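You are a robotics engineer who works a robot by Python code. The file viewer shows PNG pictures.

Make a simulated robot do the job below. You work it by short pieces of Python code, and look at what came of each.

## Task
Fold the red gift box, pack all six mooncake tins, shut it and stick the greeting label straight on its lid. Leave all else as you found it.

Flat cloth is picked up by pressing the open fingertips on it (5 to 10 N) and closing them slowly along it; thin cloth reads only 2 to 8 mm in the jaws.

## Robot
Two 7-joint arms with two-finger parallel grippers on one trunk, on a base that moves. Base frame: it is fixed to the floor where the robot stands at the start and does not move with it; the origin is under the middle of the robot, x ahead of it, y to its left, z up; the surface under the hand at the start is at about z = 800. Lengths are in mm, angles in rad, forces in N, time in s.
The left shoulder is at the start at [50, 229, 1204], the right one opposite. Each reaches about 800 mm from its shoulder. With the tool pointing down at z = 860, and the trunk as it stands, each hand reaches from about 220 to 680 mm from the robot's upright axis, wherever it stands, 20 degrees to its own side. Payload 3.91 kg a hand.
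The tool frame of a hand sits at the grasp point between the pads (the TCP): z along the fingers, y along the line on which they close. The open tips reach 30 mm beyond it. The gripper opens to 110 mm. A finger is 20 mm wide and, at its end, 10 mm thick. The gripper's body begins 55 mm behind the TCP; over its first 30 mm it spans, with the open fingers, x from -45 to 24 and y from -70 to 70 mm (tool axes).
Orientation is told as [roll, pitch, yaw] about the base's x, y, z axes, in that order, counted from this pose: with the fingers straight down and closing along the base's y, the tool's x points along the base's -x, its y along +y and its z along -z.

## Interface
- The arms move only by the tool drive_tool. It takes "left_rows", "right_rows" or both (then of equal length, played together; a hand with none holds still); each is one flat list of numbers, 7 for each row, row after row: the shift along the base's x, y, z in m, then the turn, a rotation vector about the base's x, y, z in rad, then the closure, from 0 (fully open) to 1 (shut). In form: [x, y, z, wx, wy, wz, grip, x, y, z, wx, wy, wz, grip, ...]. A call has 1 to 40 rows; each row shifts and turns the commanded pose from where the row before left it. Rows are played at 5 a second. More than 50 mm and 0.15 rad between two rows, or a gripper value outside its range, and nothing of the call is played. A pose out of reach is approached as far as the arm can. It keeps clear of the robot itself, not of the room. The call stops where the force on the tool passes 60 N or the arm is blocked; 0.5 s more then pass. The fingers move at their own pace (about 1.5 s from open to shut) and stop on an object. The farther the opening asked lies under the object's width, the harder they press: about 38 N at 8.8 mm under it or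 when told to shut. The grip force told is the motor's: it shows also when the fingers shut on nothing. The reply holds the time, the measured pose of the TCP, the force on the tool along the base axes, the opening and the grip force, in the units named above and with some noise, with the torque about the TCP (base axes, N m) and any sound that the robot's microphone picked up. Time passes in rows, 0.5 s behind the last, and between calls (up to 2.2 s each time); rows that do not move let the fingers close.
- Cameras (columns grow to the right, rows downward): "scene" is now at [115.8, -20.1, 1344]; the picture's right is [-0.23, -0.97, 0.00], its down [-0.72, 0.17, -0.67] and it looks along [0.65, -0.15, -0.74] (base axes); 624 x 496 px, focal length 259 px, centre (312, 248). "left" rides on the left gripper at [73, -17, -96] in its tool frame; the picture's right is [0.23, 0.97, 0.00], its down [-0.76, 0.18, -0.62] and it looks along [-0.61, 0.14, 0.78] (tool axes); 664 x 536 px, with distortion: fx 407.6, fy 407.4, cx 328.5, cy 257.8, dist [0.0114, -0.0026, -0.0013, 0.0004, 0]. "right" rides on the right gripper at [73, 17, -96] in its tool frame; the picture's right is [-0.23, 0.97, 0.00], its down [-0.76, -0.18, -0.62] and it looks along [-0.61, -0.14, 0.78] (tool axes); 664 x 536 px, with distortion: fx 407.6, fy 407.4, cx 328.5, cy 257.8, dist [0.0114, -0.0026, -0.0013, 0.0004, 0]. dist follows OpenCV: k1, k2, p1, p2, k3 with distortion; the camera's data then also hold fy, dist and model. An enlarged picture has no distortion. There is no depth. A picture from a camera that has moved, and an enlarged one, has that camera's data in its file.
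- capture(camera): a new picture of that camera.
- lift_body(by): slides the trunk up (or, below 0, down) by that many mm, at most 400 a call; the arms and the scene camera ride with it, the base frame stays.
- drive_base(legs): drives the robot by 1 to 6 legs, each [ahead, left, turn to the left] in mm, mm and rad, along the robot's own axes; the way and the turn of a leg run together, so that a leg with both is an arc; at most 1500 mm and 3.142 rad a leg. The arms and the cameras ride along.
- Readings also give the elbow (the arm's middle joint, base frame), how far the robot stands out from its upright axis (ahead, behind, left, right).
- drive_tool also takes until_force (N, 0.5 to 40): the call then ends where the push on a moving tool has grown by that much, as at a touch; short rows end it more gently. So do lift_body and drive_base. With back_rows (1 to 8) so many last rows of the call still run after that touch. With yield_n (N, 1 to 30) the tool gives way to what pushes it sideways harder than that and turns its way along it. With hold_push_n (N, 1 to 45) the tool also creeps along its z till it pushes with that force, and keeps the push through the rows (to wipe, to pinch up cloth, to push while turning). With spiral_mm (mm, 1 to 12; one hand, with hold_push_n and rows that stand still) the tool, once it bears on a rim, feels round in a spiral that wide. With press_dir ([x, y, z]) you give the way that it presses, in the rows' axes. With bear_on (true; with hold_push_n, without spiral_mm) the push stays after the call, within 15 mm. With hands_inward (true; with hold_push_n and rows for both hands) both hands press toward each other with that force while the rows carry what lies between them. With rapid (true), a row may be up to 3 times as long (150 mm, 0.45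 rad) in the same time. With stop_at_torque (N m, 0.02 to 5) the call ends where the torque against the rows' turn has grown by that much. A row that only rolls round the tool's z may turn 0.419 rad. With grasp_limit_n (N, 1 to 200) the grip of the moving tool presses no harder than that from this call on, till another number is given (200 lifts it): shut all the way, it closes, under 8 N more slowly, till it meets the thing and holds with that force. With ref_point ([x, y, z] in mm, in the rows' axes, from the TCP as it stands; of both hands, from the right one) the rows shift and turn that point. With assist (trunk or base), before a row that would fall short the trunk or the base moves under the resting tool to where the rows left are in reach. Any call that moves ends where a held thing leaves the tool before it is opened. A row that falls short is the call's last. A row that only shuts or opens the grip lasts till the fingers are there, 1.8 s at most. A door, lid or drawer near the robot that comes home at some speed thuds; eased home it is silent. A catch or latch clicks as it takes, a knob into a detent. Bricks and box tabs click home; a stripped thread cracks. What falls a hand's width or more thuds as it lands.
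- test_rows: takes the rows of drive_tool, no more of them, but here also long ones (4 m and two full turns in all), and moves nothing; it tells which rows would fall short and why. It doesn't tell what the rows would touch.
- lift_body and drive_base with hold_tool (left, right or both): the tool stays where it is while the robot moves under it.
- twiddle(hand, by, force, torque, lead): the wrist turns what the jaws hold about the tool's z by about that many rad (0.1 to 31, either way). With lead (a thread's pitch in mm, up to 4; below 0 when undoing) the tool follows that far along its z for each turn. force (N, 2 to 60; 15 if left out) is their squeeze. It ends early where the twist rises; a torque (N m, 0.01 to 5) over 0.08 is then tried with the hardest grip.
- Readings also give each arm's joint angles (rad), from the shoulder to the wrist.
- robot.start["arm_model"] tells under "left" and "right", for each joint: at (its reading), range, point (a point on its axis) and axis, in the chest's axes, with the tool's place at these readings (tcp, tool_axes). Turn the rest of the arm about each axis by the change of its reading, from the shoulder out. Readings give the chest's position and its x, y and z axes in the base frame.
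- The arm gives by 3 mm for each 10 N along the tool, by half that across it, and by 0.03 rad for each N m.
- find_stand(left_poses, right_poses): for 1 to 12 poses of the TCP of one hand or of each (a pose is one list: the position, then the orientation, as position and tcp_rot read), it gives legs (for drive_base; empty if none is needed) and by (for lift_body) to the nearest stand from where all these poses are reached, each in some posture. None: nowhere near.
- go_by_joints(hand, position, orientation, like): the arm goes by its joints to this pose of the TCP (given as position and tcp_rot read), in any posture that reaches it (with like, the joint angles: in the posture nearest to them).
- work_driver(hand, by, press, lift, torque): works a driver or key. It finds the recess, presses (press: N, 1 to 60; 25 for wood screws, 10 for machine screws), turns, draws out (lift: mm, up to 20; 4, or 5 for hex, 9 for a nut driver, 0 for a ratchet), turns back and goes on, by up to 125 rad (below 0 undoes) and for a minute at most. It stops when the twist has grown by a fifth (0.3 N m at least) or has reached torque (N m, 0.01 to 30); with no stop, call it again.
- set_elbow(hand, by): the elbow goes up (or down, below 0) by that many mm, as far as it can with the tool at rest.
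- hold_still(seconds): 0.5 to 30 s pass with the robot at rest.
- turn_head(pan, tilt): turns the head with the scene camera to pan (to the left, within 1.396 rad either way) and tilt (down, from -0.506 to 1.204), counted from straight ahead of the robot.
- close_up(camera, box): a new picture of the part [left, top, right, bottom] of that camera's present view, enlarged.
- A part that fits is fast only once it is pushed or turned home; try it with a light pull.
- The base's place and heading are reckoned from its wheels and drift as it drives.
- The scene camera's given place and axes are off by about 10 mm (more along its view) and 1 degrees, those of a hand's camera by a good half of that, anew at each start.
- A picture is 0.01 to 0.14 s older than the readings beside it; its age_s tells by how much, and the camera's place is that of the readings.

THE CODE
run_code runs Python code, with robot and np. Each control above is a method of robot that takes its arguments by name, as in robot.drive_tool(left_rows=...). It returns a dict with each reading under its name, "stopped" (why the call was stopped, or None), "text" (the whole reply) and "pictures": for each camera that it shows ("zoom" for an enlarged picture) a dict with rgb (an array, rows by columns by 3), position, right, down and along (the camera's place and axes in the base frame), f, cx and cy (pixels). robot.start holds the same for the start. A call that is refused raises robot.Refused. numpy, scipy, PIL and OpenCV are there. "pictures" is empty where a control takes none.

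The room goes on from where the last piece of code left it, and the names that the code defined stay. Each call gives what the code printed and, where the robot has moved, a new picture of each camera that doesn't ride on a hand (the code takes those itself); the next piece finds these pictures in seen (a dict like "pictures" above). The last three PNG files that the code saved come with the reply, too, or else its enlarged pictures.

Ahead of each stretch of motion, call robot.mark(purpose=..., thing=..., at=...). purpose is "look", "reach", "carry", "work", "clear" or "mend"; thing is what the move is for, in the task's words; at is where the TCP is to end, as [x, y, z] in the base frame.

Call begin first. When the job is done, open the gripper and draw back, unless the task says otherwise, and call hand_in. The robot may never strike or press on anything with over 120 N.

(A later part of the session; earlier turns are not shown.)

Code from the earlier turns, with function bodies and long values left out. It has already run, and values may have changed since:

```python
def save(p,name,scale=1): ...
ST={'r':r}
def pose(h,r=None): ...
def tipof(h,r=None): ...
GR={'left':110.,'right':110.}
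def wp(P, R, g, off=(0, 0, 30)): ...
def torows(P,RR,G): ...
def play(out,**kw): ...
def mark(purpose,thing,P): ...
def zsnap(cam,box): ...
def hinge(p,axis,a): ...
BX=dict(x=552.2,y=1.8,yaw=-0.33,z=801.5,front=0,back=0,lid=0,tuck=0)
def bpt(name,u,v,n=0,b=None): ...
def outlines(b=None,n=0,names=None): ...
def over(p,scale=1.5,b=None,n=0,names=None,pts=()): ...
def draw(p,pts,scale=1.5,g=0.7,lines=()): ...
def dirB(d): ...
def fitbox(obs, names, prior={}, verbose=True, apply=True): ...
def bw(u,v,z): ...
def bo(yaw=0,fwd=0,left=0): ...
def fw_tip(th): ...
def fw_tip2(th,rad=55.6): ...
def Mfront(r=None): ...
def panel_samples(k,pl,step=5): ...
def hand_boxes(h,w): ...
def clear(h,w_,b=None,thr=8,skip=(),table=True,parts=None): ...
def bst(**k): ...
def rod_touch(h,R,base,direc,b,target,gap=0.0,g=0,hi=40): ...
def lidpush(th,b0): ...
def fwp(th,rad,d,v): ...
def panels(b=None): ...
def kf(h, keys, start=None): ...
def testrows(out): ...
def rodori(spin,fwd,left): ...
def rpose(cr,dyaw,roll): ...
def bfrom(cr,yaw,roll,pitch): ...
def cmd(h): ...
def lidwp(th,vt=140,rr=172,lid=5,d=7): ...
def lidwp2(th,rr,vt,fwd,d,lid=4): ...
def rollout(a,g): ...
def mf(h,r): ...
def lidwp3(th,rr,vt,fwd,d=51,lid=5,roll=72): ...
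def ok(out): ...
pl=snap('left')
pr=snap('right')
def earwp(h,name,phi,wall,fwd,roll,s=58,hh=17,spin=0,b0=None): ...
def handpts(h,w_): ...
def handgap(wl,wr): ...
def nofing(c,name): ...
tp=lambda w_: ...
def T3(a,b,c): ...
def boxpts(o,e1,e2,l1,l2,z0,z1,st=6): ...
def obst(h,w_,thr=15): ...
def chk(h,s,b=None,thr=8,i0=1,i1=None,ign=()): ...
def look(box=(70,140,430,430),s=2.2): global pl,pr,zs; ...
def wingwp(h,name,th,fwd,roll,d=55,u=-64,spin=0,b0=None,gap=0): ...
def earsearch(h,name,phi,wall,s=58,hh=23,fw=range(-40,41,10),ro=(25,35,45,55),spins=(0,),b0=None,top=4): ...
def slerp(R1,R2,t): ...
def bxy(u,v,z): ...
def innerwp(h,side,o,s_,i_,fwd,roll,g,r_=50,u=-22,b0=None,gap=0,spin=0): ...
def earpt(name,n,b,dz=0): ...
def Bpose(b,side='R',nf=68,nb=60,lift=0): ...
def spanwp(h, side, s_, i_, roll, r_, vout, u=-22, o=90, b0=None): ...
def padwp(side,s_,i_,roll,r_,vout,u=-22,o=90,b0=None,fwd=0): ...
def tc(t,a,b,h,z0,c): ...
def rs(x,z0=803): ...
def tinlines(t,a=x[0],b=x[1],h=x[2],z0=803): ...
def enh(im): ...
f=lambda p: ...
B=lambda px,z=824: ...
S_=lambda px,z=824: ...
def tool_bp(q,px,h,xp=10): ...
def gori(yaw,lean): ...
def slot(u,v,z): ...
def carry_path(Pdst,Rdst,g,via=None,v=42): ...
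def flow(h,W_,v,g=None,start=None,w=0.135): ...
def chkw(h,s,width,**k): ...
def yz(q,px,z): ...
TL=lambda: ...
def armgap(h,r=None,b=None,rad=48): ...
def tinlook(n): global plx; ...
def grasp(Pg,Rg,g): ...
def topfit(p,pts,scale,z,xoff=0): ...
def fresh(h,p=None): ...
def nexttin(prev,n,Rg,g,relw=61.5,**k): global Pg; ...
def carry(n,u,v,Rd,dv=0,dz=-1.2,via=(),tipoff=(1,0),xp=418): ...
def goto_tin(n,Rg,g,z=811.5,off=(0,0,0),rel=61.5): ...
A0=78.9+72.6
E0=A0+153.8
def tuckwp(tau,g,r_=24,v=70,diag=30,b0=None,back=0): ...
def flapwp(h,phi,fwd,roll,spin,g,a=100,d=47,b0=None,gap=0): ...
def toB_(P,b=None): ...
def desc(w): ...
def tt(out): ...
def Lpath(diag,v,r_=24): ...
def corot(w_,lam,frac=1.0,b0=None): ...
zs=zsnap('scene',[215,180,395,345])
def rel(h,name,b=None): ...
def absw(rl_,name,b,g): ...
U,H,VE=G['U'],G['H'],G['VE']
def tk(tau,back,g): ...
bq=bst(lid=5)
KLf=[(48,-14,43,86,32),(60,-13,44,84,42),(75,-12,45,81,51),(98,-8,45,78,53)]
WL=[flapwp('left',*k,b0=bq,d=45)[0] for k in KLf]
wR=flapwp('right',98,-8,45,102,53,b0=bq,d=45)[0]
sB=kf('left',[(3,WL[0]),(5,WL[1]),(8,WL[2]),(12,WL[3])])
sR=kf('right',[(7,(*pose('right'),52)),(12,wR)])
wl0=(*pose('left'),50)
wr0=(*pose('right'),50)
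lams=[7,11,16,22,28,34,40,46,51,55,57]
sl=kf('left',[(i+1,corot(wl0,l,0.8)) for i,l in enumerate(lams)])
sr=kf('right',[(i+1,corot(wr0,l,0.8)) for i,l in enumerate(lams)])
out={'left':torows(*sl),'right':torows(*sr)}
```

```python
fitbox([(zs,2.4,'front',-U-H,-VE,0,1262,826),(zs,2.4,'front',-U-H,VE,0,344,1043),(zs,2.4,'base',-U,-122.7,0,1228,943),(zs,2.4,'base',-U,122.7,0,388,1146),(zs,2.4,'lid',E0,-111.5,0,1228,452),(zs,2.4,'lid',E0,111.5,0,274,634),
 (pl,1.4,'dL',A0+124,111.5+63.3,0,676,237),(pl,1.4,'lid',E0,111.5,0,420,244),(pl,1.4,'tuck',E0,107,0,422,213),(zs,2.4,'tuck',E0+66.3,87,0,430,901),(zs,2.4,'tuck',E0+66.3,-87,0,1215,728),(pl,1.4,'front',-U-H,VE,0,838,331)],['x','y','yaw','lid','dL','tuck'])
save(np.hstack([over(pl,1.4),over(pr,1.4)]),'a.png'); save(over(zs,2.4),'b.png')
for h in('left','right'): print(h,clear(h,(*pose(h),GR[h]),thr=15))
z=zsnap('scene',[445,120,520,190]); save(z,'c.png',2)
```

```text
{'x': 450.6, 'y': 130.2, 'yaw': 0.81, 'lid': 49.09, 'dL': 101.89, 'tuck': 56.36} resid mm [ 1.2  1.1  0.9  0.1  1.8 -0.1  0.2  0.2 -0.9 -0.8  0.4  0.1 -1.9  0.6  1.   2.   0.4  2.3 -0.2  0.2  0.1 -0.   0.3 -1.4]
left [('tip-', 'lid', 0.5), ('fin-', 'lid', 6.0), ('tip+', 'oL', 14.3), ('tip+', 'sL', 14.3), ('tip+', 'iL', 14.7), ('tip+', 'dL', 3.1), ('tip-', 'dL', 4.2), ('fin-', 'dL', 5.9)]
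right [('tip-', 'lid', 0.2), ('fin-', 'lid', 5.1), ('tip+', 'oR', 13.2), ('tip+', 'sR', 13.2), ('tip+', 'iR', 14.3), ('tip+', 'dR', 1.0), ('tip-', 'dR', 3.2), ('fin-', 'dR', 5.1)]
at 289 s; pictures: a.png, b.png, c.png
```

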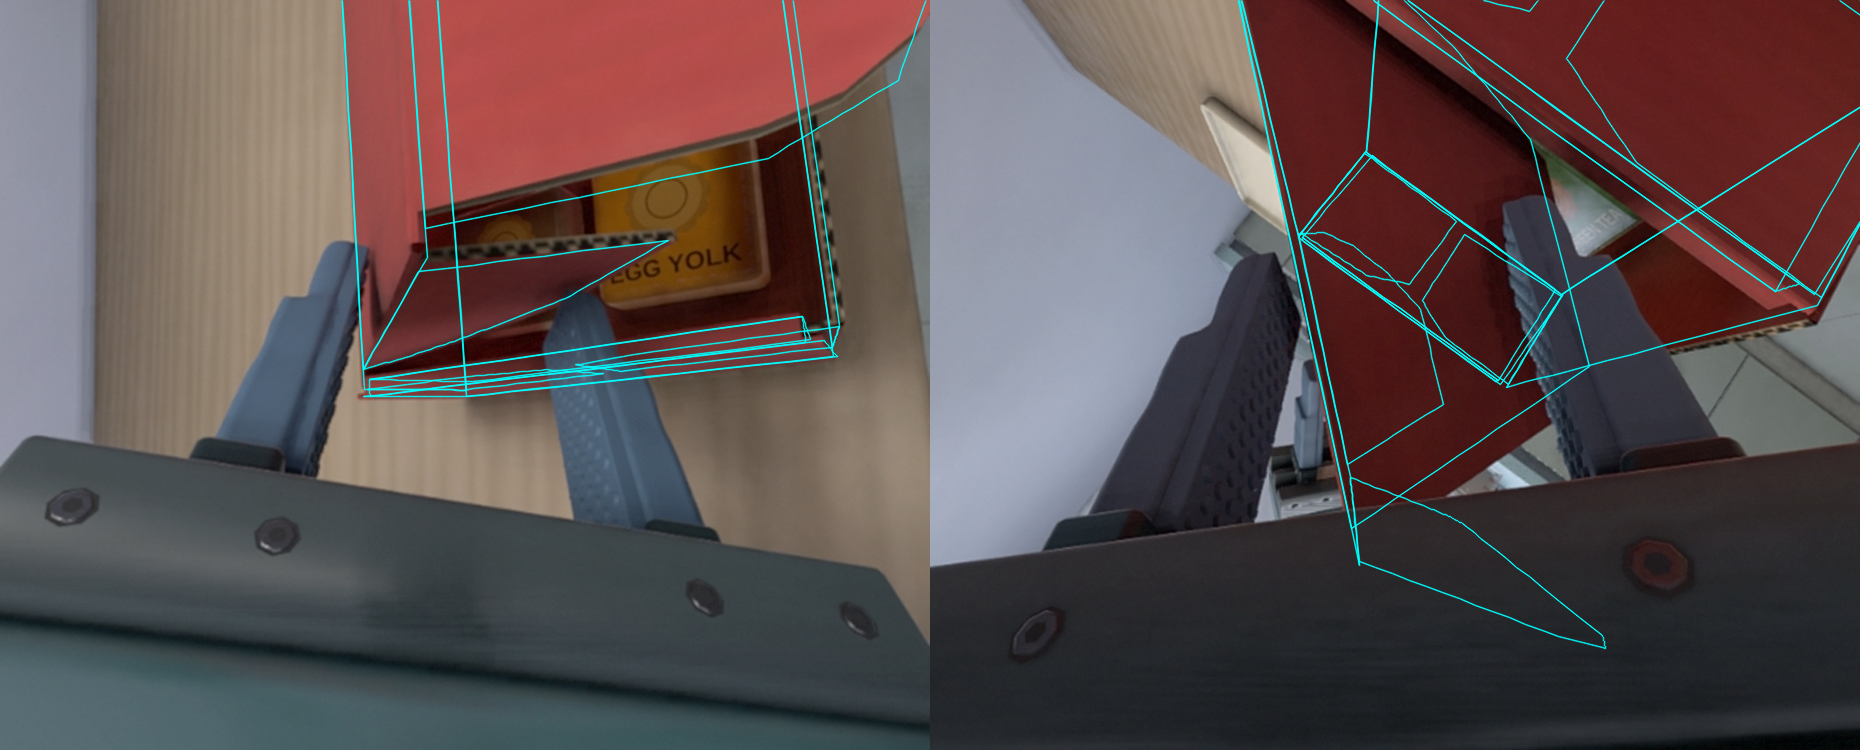

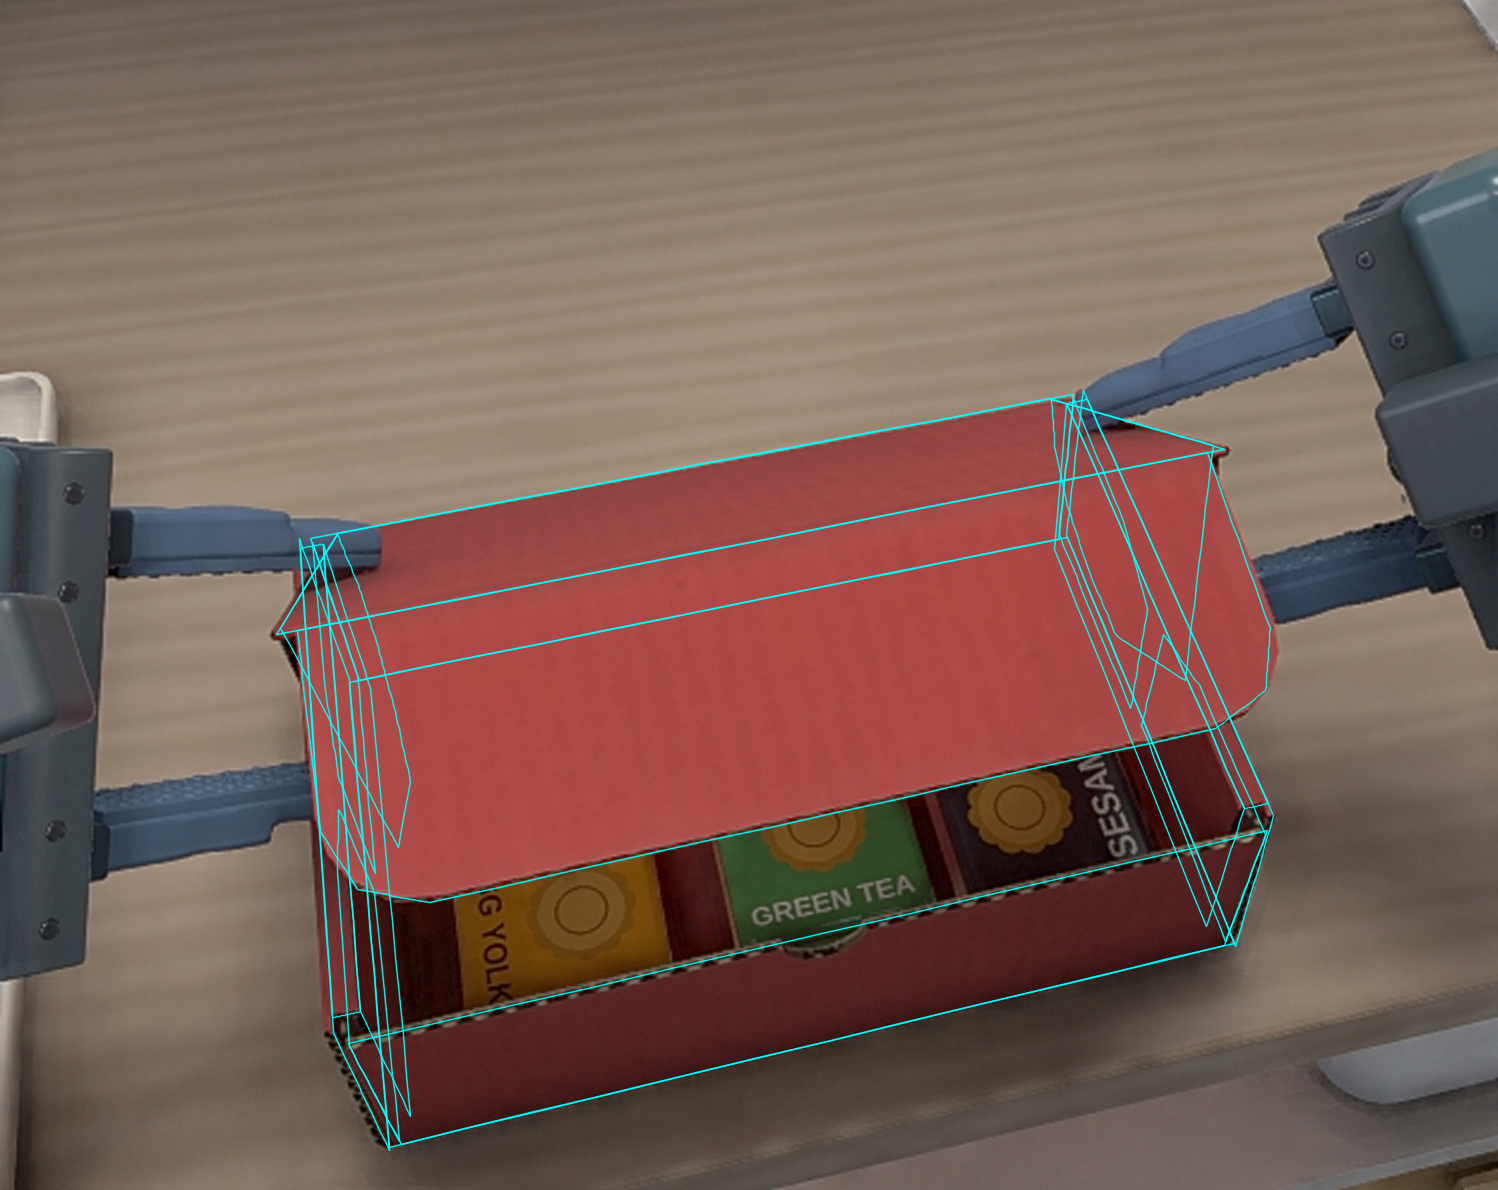

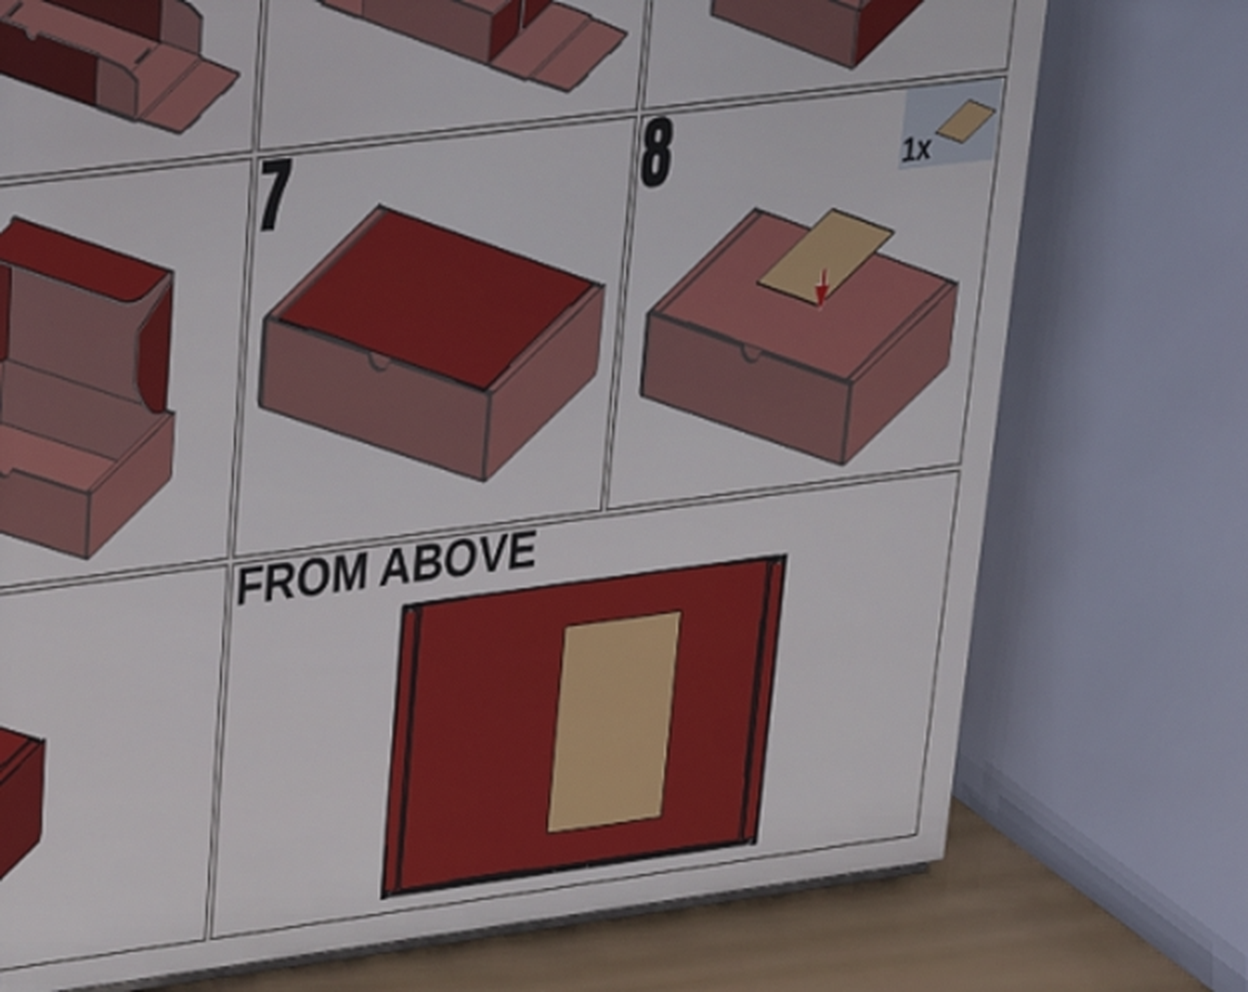

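```python
BX.update(dL=90,dR=96)
def vwp(lam,tau,r_=40,s_=34,v=35,gn=0.,gf=0.,b0=None):
    b=dict(b0 or BX); b.update(lid=lam,tuck=tau)
    Pn=bpt('tuck',E0+r_,v,-1.2-gn,b); Pf=bpt('lid',E0-s_,v,-1.2-gf,b)
    y=Pn-Pf; g=np.linalg.norm(y); y/=g; x=-panels(b)['lid'][0][:3,1]; z=np.cross(x,y)
    return wp((Pn+Pf)/2,np.array([x,y,z]).T,g),b
for lam,tau in((49,56),(51,72),(53,88),(55,104),(62,104),(70,103)):
    w_,b=vwp(lam,tau); print(lam,tau,desc(w_),clear('left',w_,b,thr=14),'tuck tip',np.round(toB_(bpt('tuck',E0+66.3,0,0,b)),1))
print('wall top',toB_(bpt('front',-U-H,0,0)))
wv=vwp(49,56.4,gn=5,gf=5)[0]; P_,R_=pose('left'); t0=tipof('left'); tv=wv[0]+30*wv[1][:,2]
keys=[(2,wp(t0+[-2,22,12],R_,54)),(5,wp((425,285,985),slerp(R_,wv[1],0.25),62)),(8,wp((405,245,1012),slerp(R_,wv[1],0.6),70)),(11,wp(tv+[0,14,28],slerp(R_,wv[1],0.95),wv[2])),(14,wv)]
sL=kf('left',keys); chk('left',sL,BX,thr=8,i0=1)
wrn=(*pose('right'),50); print([handgap((sL[0][i],sL[1][i],sL[2][i]),wrn) for i in range(8,15)])
s2=kf('left',[(2,vwp(49.5,58)[0]),(4,vwp(51,72)[0]),(6,vwp(53,88)[0]),(9,vwp(55,104)[0]),(12,vwp(62,104)[0]),(15,vwp(70,103)[0])],start=(wv[0],wv[1]))
testrows({'left':torows(*sL)+torows(*s2)})
```

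```text
49 56 tip [408. 165. 961.] z [-0.19 -0.   -0.98] y [-0.98 -0.01  0.19] g 67 wrist [ 450.  165. 1177.] [('tip-', 'lid', 0.2), ('tip+', 'tuck', 0.2)] tuck tip [-99.8   0.  959.4]
51 72 tip [407. 165. 951.] z [-0. -0. -1.] y [-1.   -0.01  0.  ] g 61 wrist [ 408.  165. 1171.] [('tip-', 'lid', 0.2), ('tip+', 'tuck', 0.2)] tuck tip [-95.1   0.  936.3]
53 88 tip [408. 165. 943.] z [ 0.19  0.   -0.98] y [-0.98 -0.01 -0.19] g 55 wrist [ 367.  164. 1159.] [('tip-', 'lid', 0.2), ('tip+', 'tuck', 0.2)] tuck tip [-84.7  -0.  916.6]
55 104 tip [411. 165. 936.] z [ 0.38  0.01 -0.93] y [-0.93 -0.01 -0.38] g 48 wrist [ 328.  163. 1139.] [('tip-', 'lid', 0.2), ('fin-', 'lid', 13.6), ('tip+', 'tuck', 0.2)] tuck tip [-70.    0.  901.7]
62 104 tip [404. 165. 921.] z [ 0.49  0.01 -0.87] y [-0.87 -0.01 -0.49] g 48 wrist [ 297.  163. 1113.] [('tip-', 'lid', 0.2), ('fin-', 'lid', 13.6), ('tip+', 'tuck', 0.2)] tuck tip [-72.2  -0.  883.3]
70 103 tip [399. 164. 903.] z [ 0.6   0.01 -0.8 ] y [-0.8  -0.01 -0.6 ] g 48 wrist [ 267.  163. 1079.] [('tip+', 'front', 8.6), ('tip-', 'lid', 0.2), ('fin-', 'lid', 13.8), ('tip+', 'tuck', 0.2)] tuck tip [-73.2  -0.  862.2]
wall top [-83.4  -0.  874. ]
   left 1 [('tip-', 'lid', 4.1), ('tip+', 'dL', 3.9), ('tip-', 'dL', 5.1)]
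   left 14 [('tip-', 'lid', 5.4), ('tip+', 'tuck', 5.4)]
[205.0, 181.0, 146.0, 116.0, 103.0, 92.0, 82.0]
left 29 rows; max step 30.7 0.139
every row is in reach
at 289 s; pictures: scene
```

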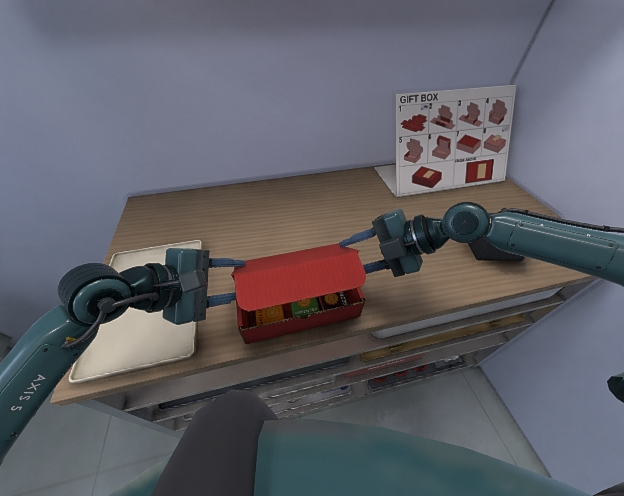

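```python
wv=vwp(49,56.4,s_=28,gn=5,gf=4)[0]; tv=wv[0]+30*wv[1][:,2]; print(desc(wv))
keys=[(2,wp(t0+[-2,22,12],R_,54)),(5,wp((425,285,985),slerp(R_,wv[1],0.25),58)),(8,wp((405,245,1012),slerp(R_,wv[1],0.58),62)),(11,wp(tv+[0,16,28],slerp(R_,wv[1],0.9),wv[2])),(14,wv)]
sL=kf('left',keys); chk('left',sL,BX,thr=8,i0=1)
out={'left':torows(*sL)}; testrows(out); assert ok(out)
mark('reach','gift box tuck flap',sL[0][-1])
r=play(out); print(fresh('left'),fresh('right'))
look((205,190,385,350),2.4)
```

```text
tip [407. 165. 967.] z [-0.16 -0.   -0.99] y [-0.99 -0.01  0.16] g 65 wrist [ 441.  165. 1184.]
   left 1 [('tip-', 'lid', 4.1), ('tip+', 'dL', 3.9), ('tip-', 'dL', 5.1)]
   left 14 [('tip-', 'lid', 4.5), ('tip+', 'tuck', 5.4)]
left 14 rows; max step 28.9 0.128
every row is in reach
t 292.3 stopped: None trunk [-427.0, 76.0] []
  left tip [405.3 165.1 964.7] rpy [ 9.2 -0.3 90.7] F [-0.6  1.1  0.7] M [-0.01  0.02  0.01] w 65.2 gf 0.1
  right tip [450.5  22.4 916.3] rpy [-48.3 -23.5 134.4] F [ 0.4 -1.2  0.7] M [-0.02 -0.02  0.  ] w 50.7 gf 0.6
[0.1 0.5 0.3] [-0.7  1.5  0.3]
at 292 s; pictures: scene, a.png, b.png
```

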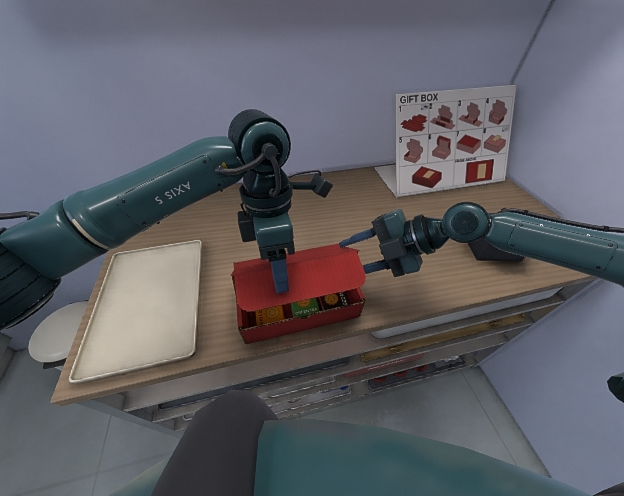

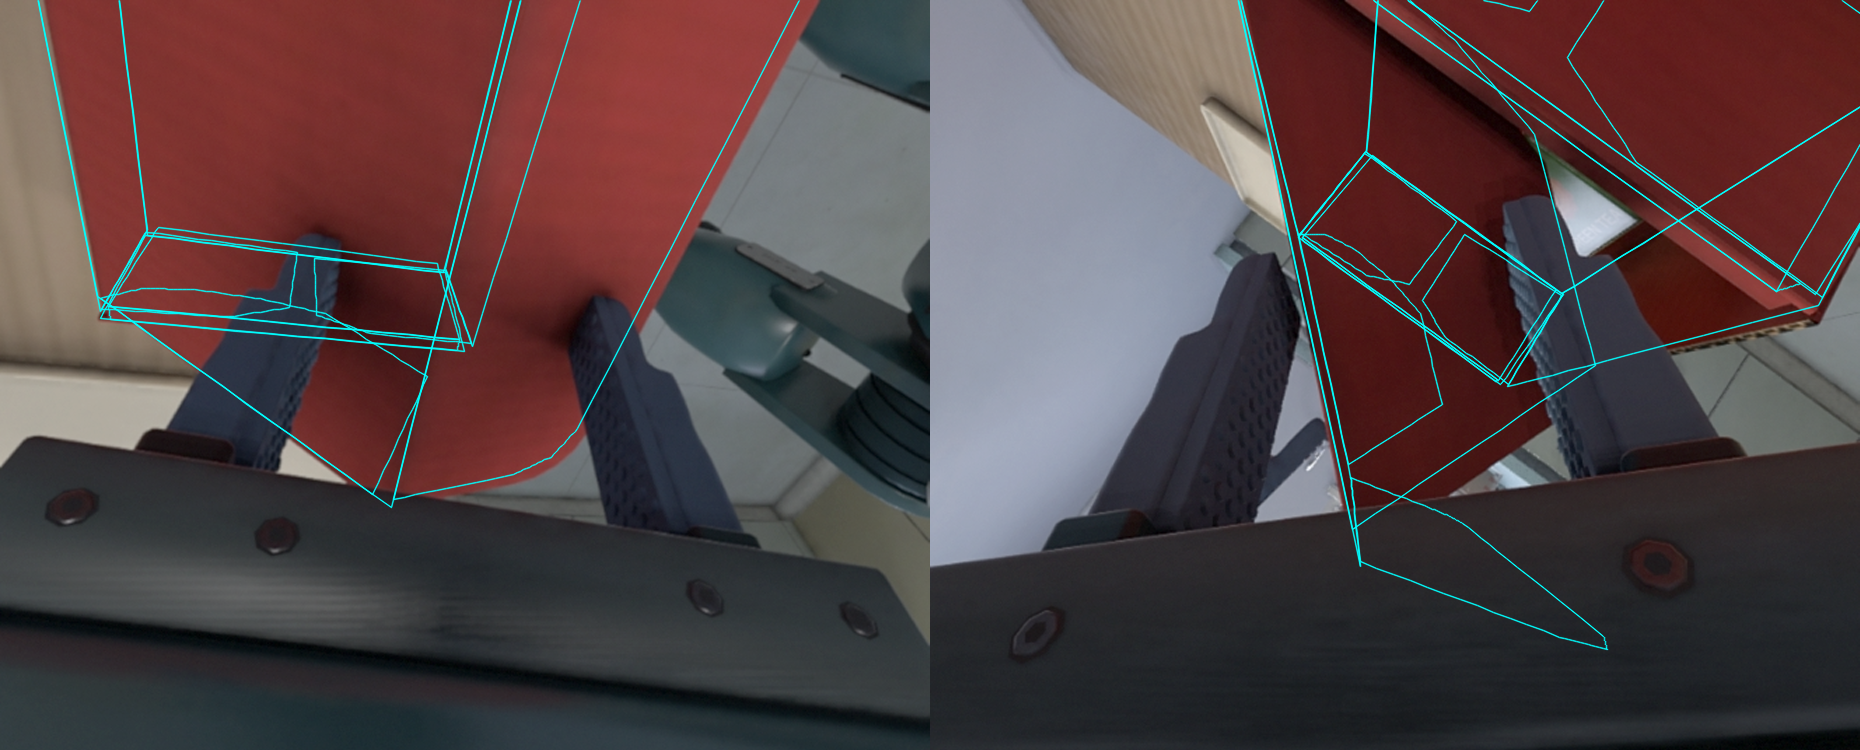

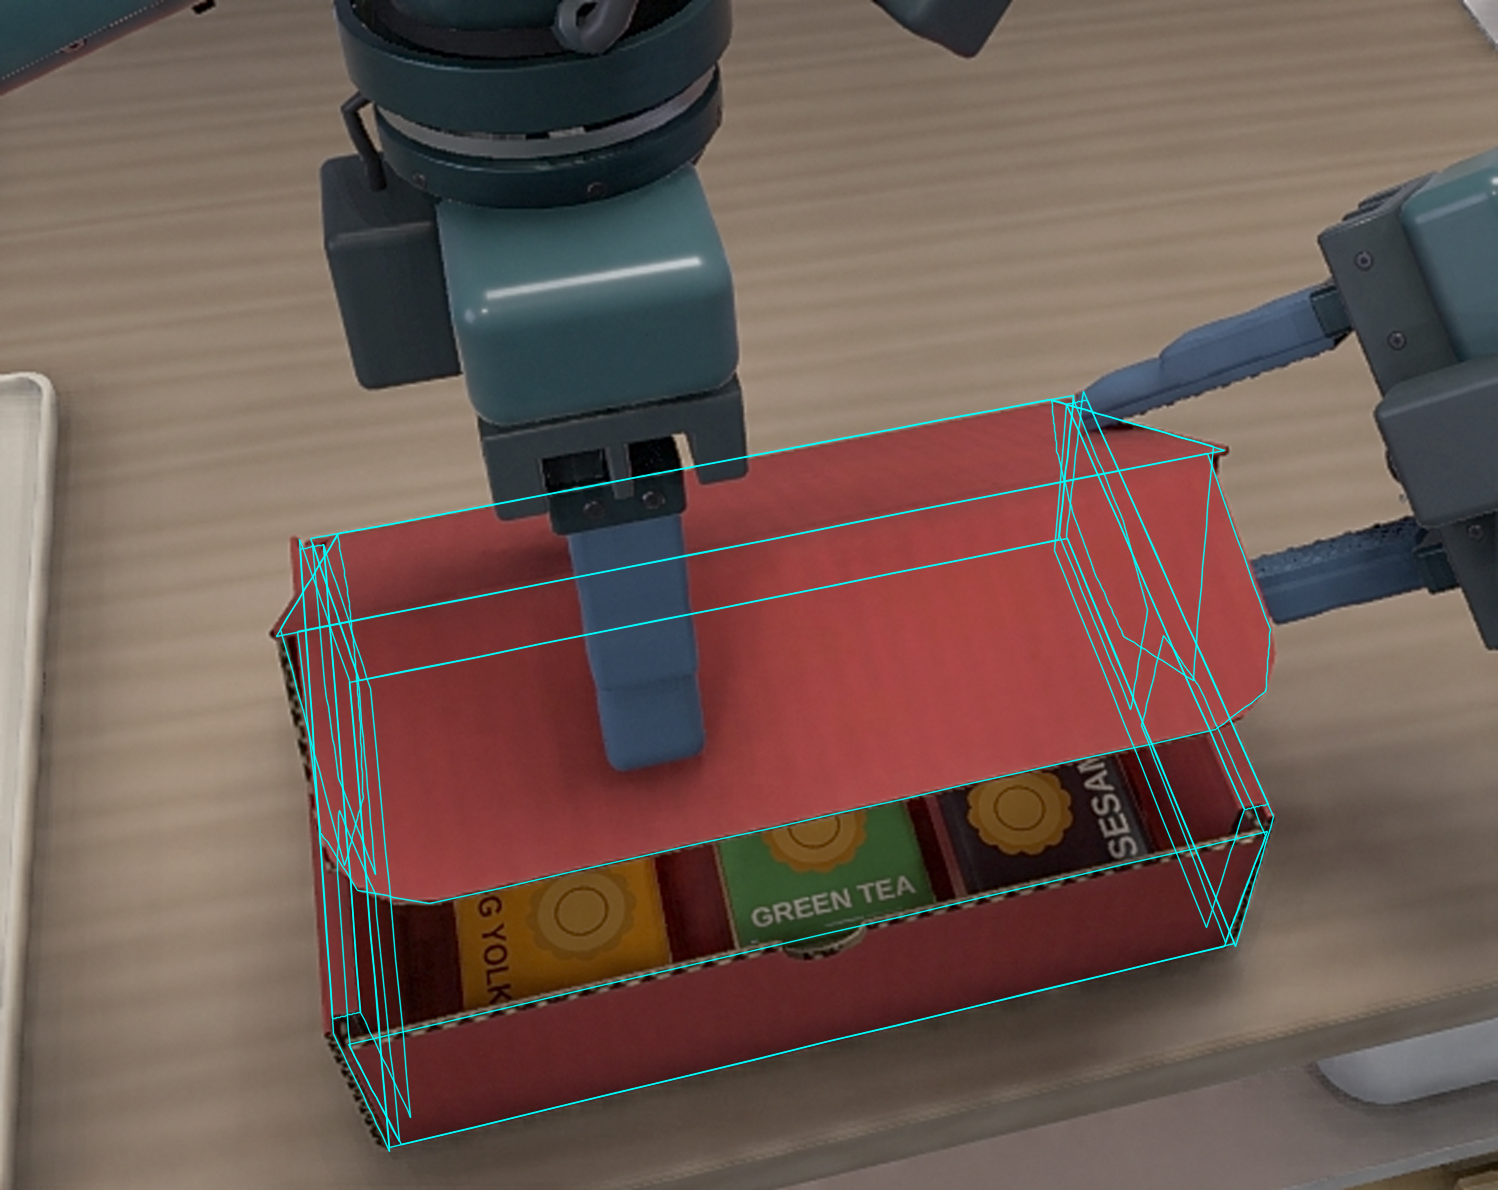

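```python
KV=[(1,49,58,29),(3,50.5,71,32),(5,52,84,35),(7,53.5,96,38),(9,55,105,40)]
s2=kf('left',[(i,vwp(l,t,s_=s_,gf=0.8)[0]) for i,l,t,s_ in KV])
out={'left':torows(*s2)}; testrows(out); assert ok(out); print(np.round(s2[2]))
mark('work','gift box tuck flap',s2[0][-1])
r=play(out); print(fresh('left'),fresh('right'))
BX.update(lid=55,tuck=105)
look((205,190,385,350),2.4)
```

```text
left 9 rows; max step 4.7 0.065
every row is in reach
[65. 62. 61. 61. 59. 58. 56. 55. 53. 51.]
t 294.9 stopped: stopped in row 9 (left hand): the held thing left the tool; the commanded pose is now the measured one trunk [-428.0, 75.0] []
  left tip [414.3 163.2 936.1] rpy [-17.4   0.1  90.8] F [-1.3  0.1  2.5] M [-0.02  0.1  -0.01] w 51.1 gf 1.2
  right tip [450.   21.7 916.7] rpy [-48.1 -23.4 134.4] F [-0.9 -0.8 -0.7] M [-0.06  0.03  0.03] w 50.6 gf 0.7
[-1.   0.2 -0.9] [-0.6  1.4  0.3]
at 295 s; pictures: scene, a.png, b.png
```

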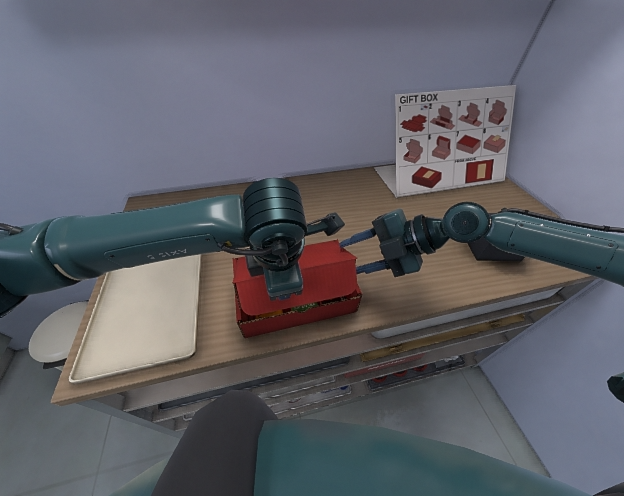

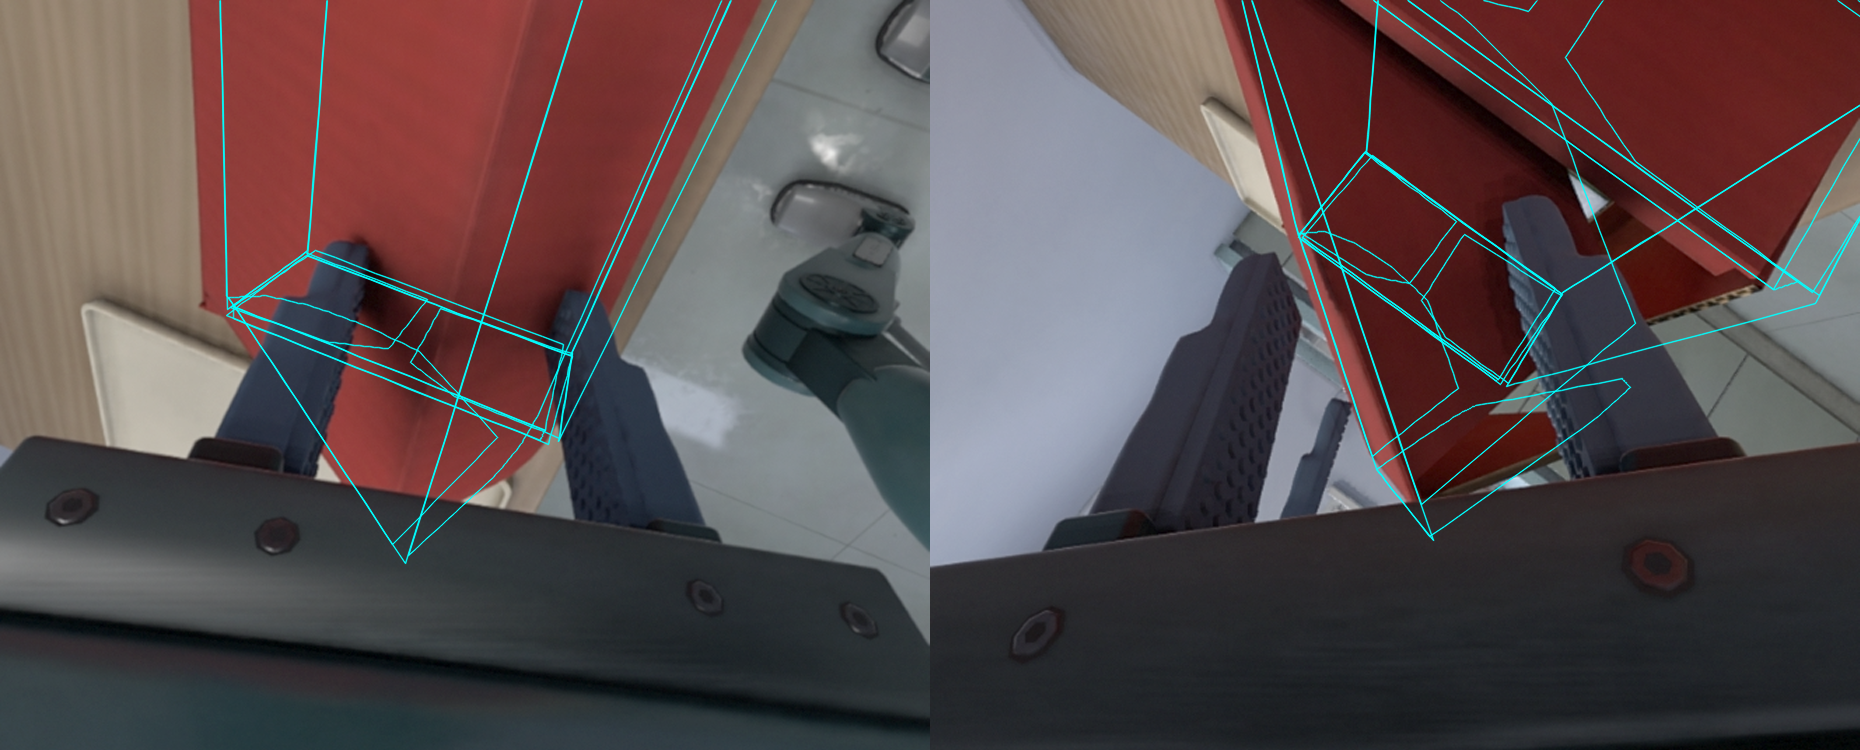

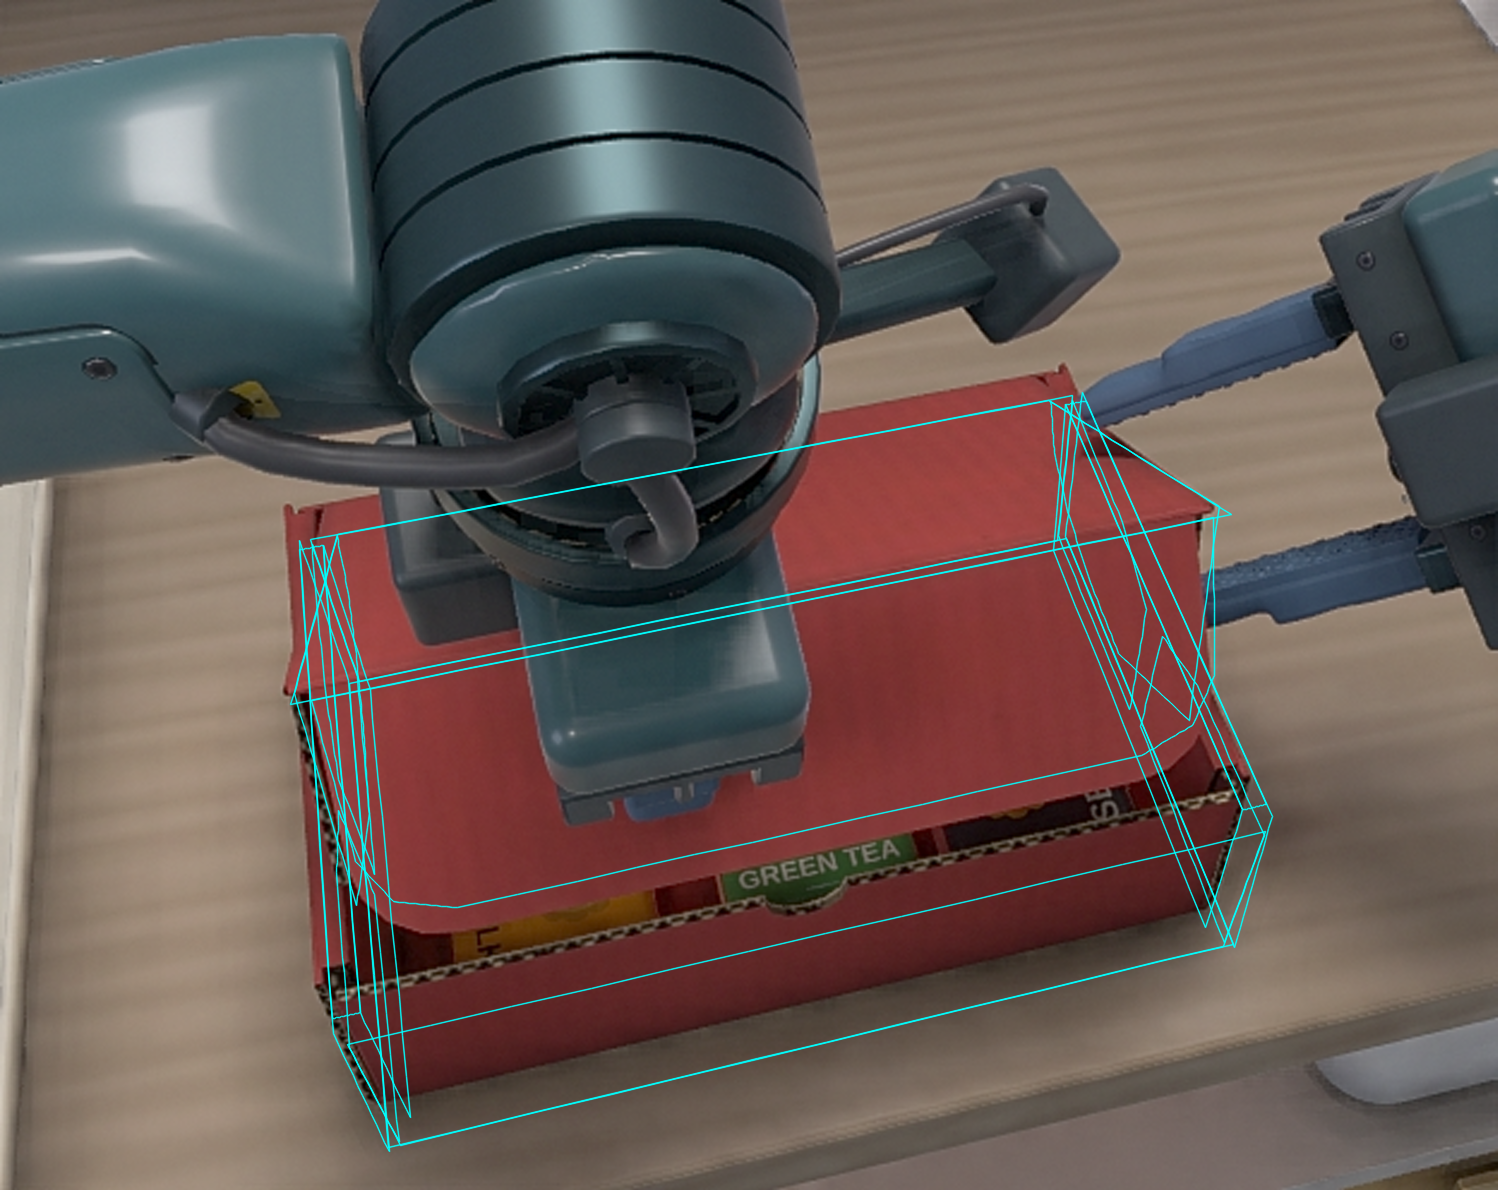

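```python
fitbox([(zs,2.4,'front',-U-H,-VE,0,1242,793),(zs,2.4,'front',-U-H,VE,0,333,997),(zs,2.4,'base',-U,-122.7,0,1211,906),(zs,2.4,'base',-U,122.7,0,373,1103),(zs,2.4,'lid',E0,-111.5,0,1213,511),(zs,2.4,'lid',E0,111.5,0,290,692),
 (zs,2.4,'tuck',E0+66.3,87,0,440,933),(zs,2.4,'tuck',E0+66.3,-87,0,1140,781),(pr,1.4,'front',-U-H,-VE,0,832,287),(pl,1.4,'back',U+H,VE,0,203,304)],['x','y','yaw','lid','tuck'])
save(np.hstack([over(pl,1.4),over(pr,1.4)]),'a.png'); save(over(zs,2.4),'b.png')
for h in('left','right'): print(h,clear(h,(*pose(h),ST['r'][h+'_grip_width']),thr=15))
P_,R_=pose('left'); g=51.1
for sg,pn in((1,'tuck'),(-1,'lid')):
    M=panels()[pn][0]; X=P_+R_@[0,sg*g/2,30]; print(pn,np.round(M[:3,:3].T@(X-M[:3,3])-[E0,0,0],1))
print('tuck tip',toB_(bpt('tuck',E0+66.3,0,0)), r['text'][:400])
```

```text
{'x': 462.86, 'y': 132.51, 'yaw': 0.46, 'lid': 57.99, 'tuck': 87.04} resid mm [-0.6  1.  -0.   0.3 -0.2  1.5  0.5  0.4 -1.5  0.1 -1.3  0.1  1.8 -0.2  0.5 -0.1  0.  -2.6 -0.5 -0.9]
left [('tip-', 'lid', 0.8), ('tip+', 'tuck', 2.2)]
right [('tip-', 'lid', 8.6), ('tip+', 'oR', 13.5), ('tip+', 'sR', 13.6), ('tip+', 'dR', 1.5), ('tip-', 'dR', 8.9)]
tuck [37.4 31.1 -2.2]
lid [-28.7  31.4  -1.8]
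tuck tip [-88.6  -0.  902.8] time_s: 294.9
left_position: [588.7, 261.7, 964.7]
left_tcp_rot: [-0.304, 0.001, 1.261]
left_wrist_force: [-1.2, 0.5, 2.5]
left_moment: [0.01, 0.1, -0.01]
left_grip_width: 51.1
left_gripper_force: 1.2
left_joint angles: [1.304, 0.197, -1.511, 1.854, -2.126, 1.665, 0.054]
left_elbow: [631.3, 566.9, 1125.8]
right_position: [569.5, 96.5, 935.1]
right_tcp_rot: [-0.84, -0.408, 2.022]
right_wrist_force:
at 295 s; pictures: a.png, b.png
```

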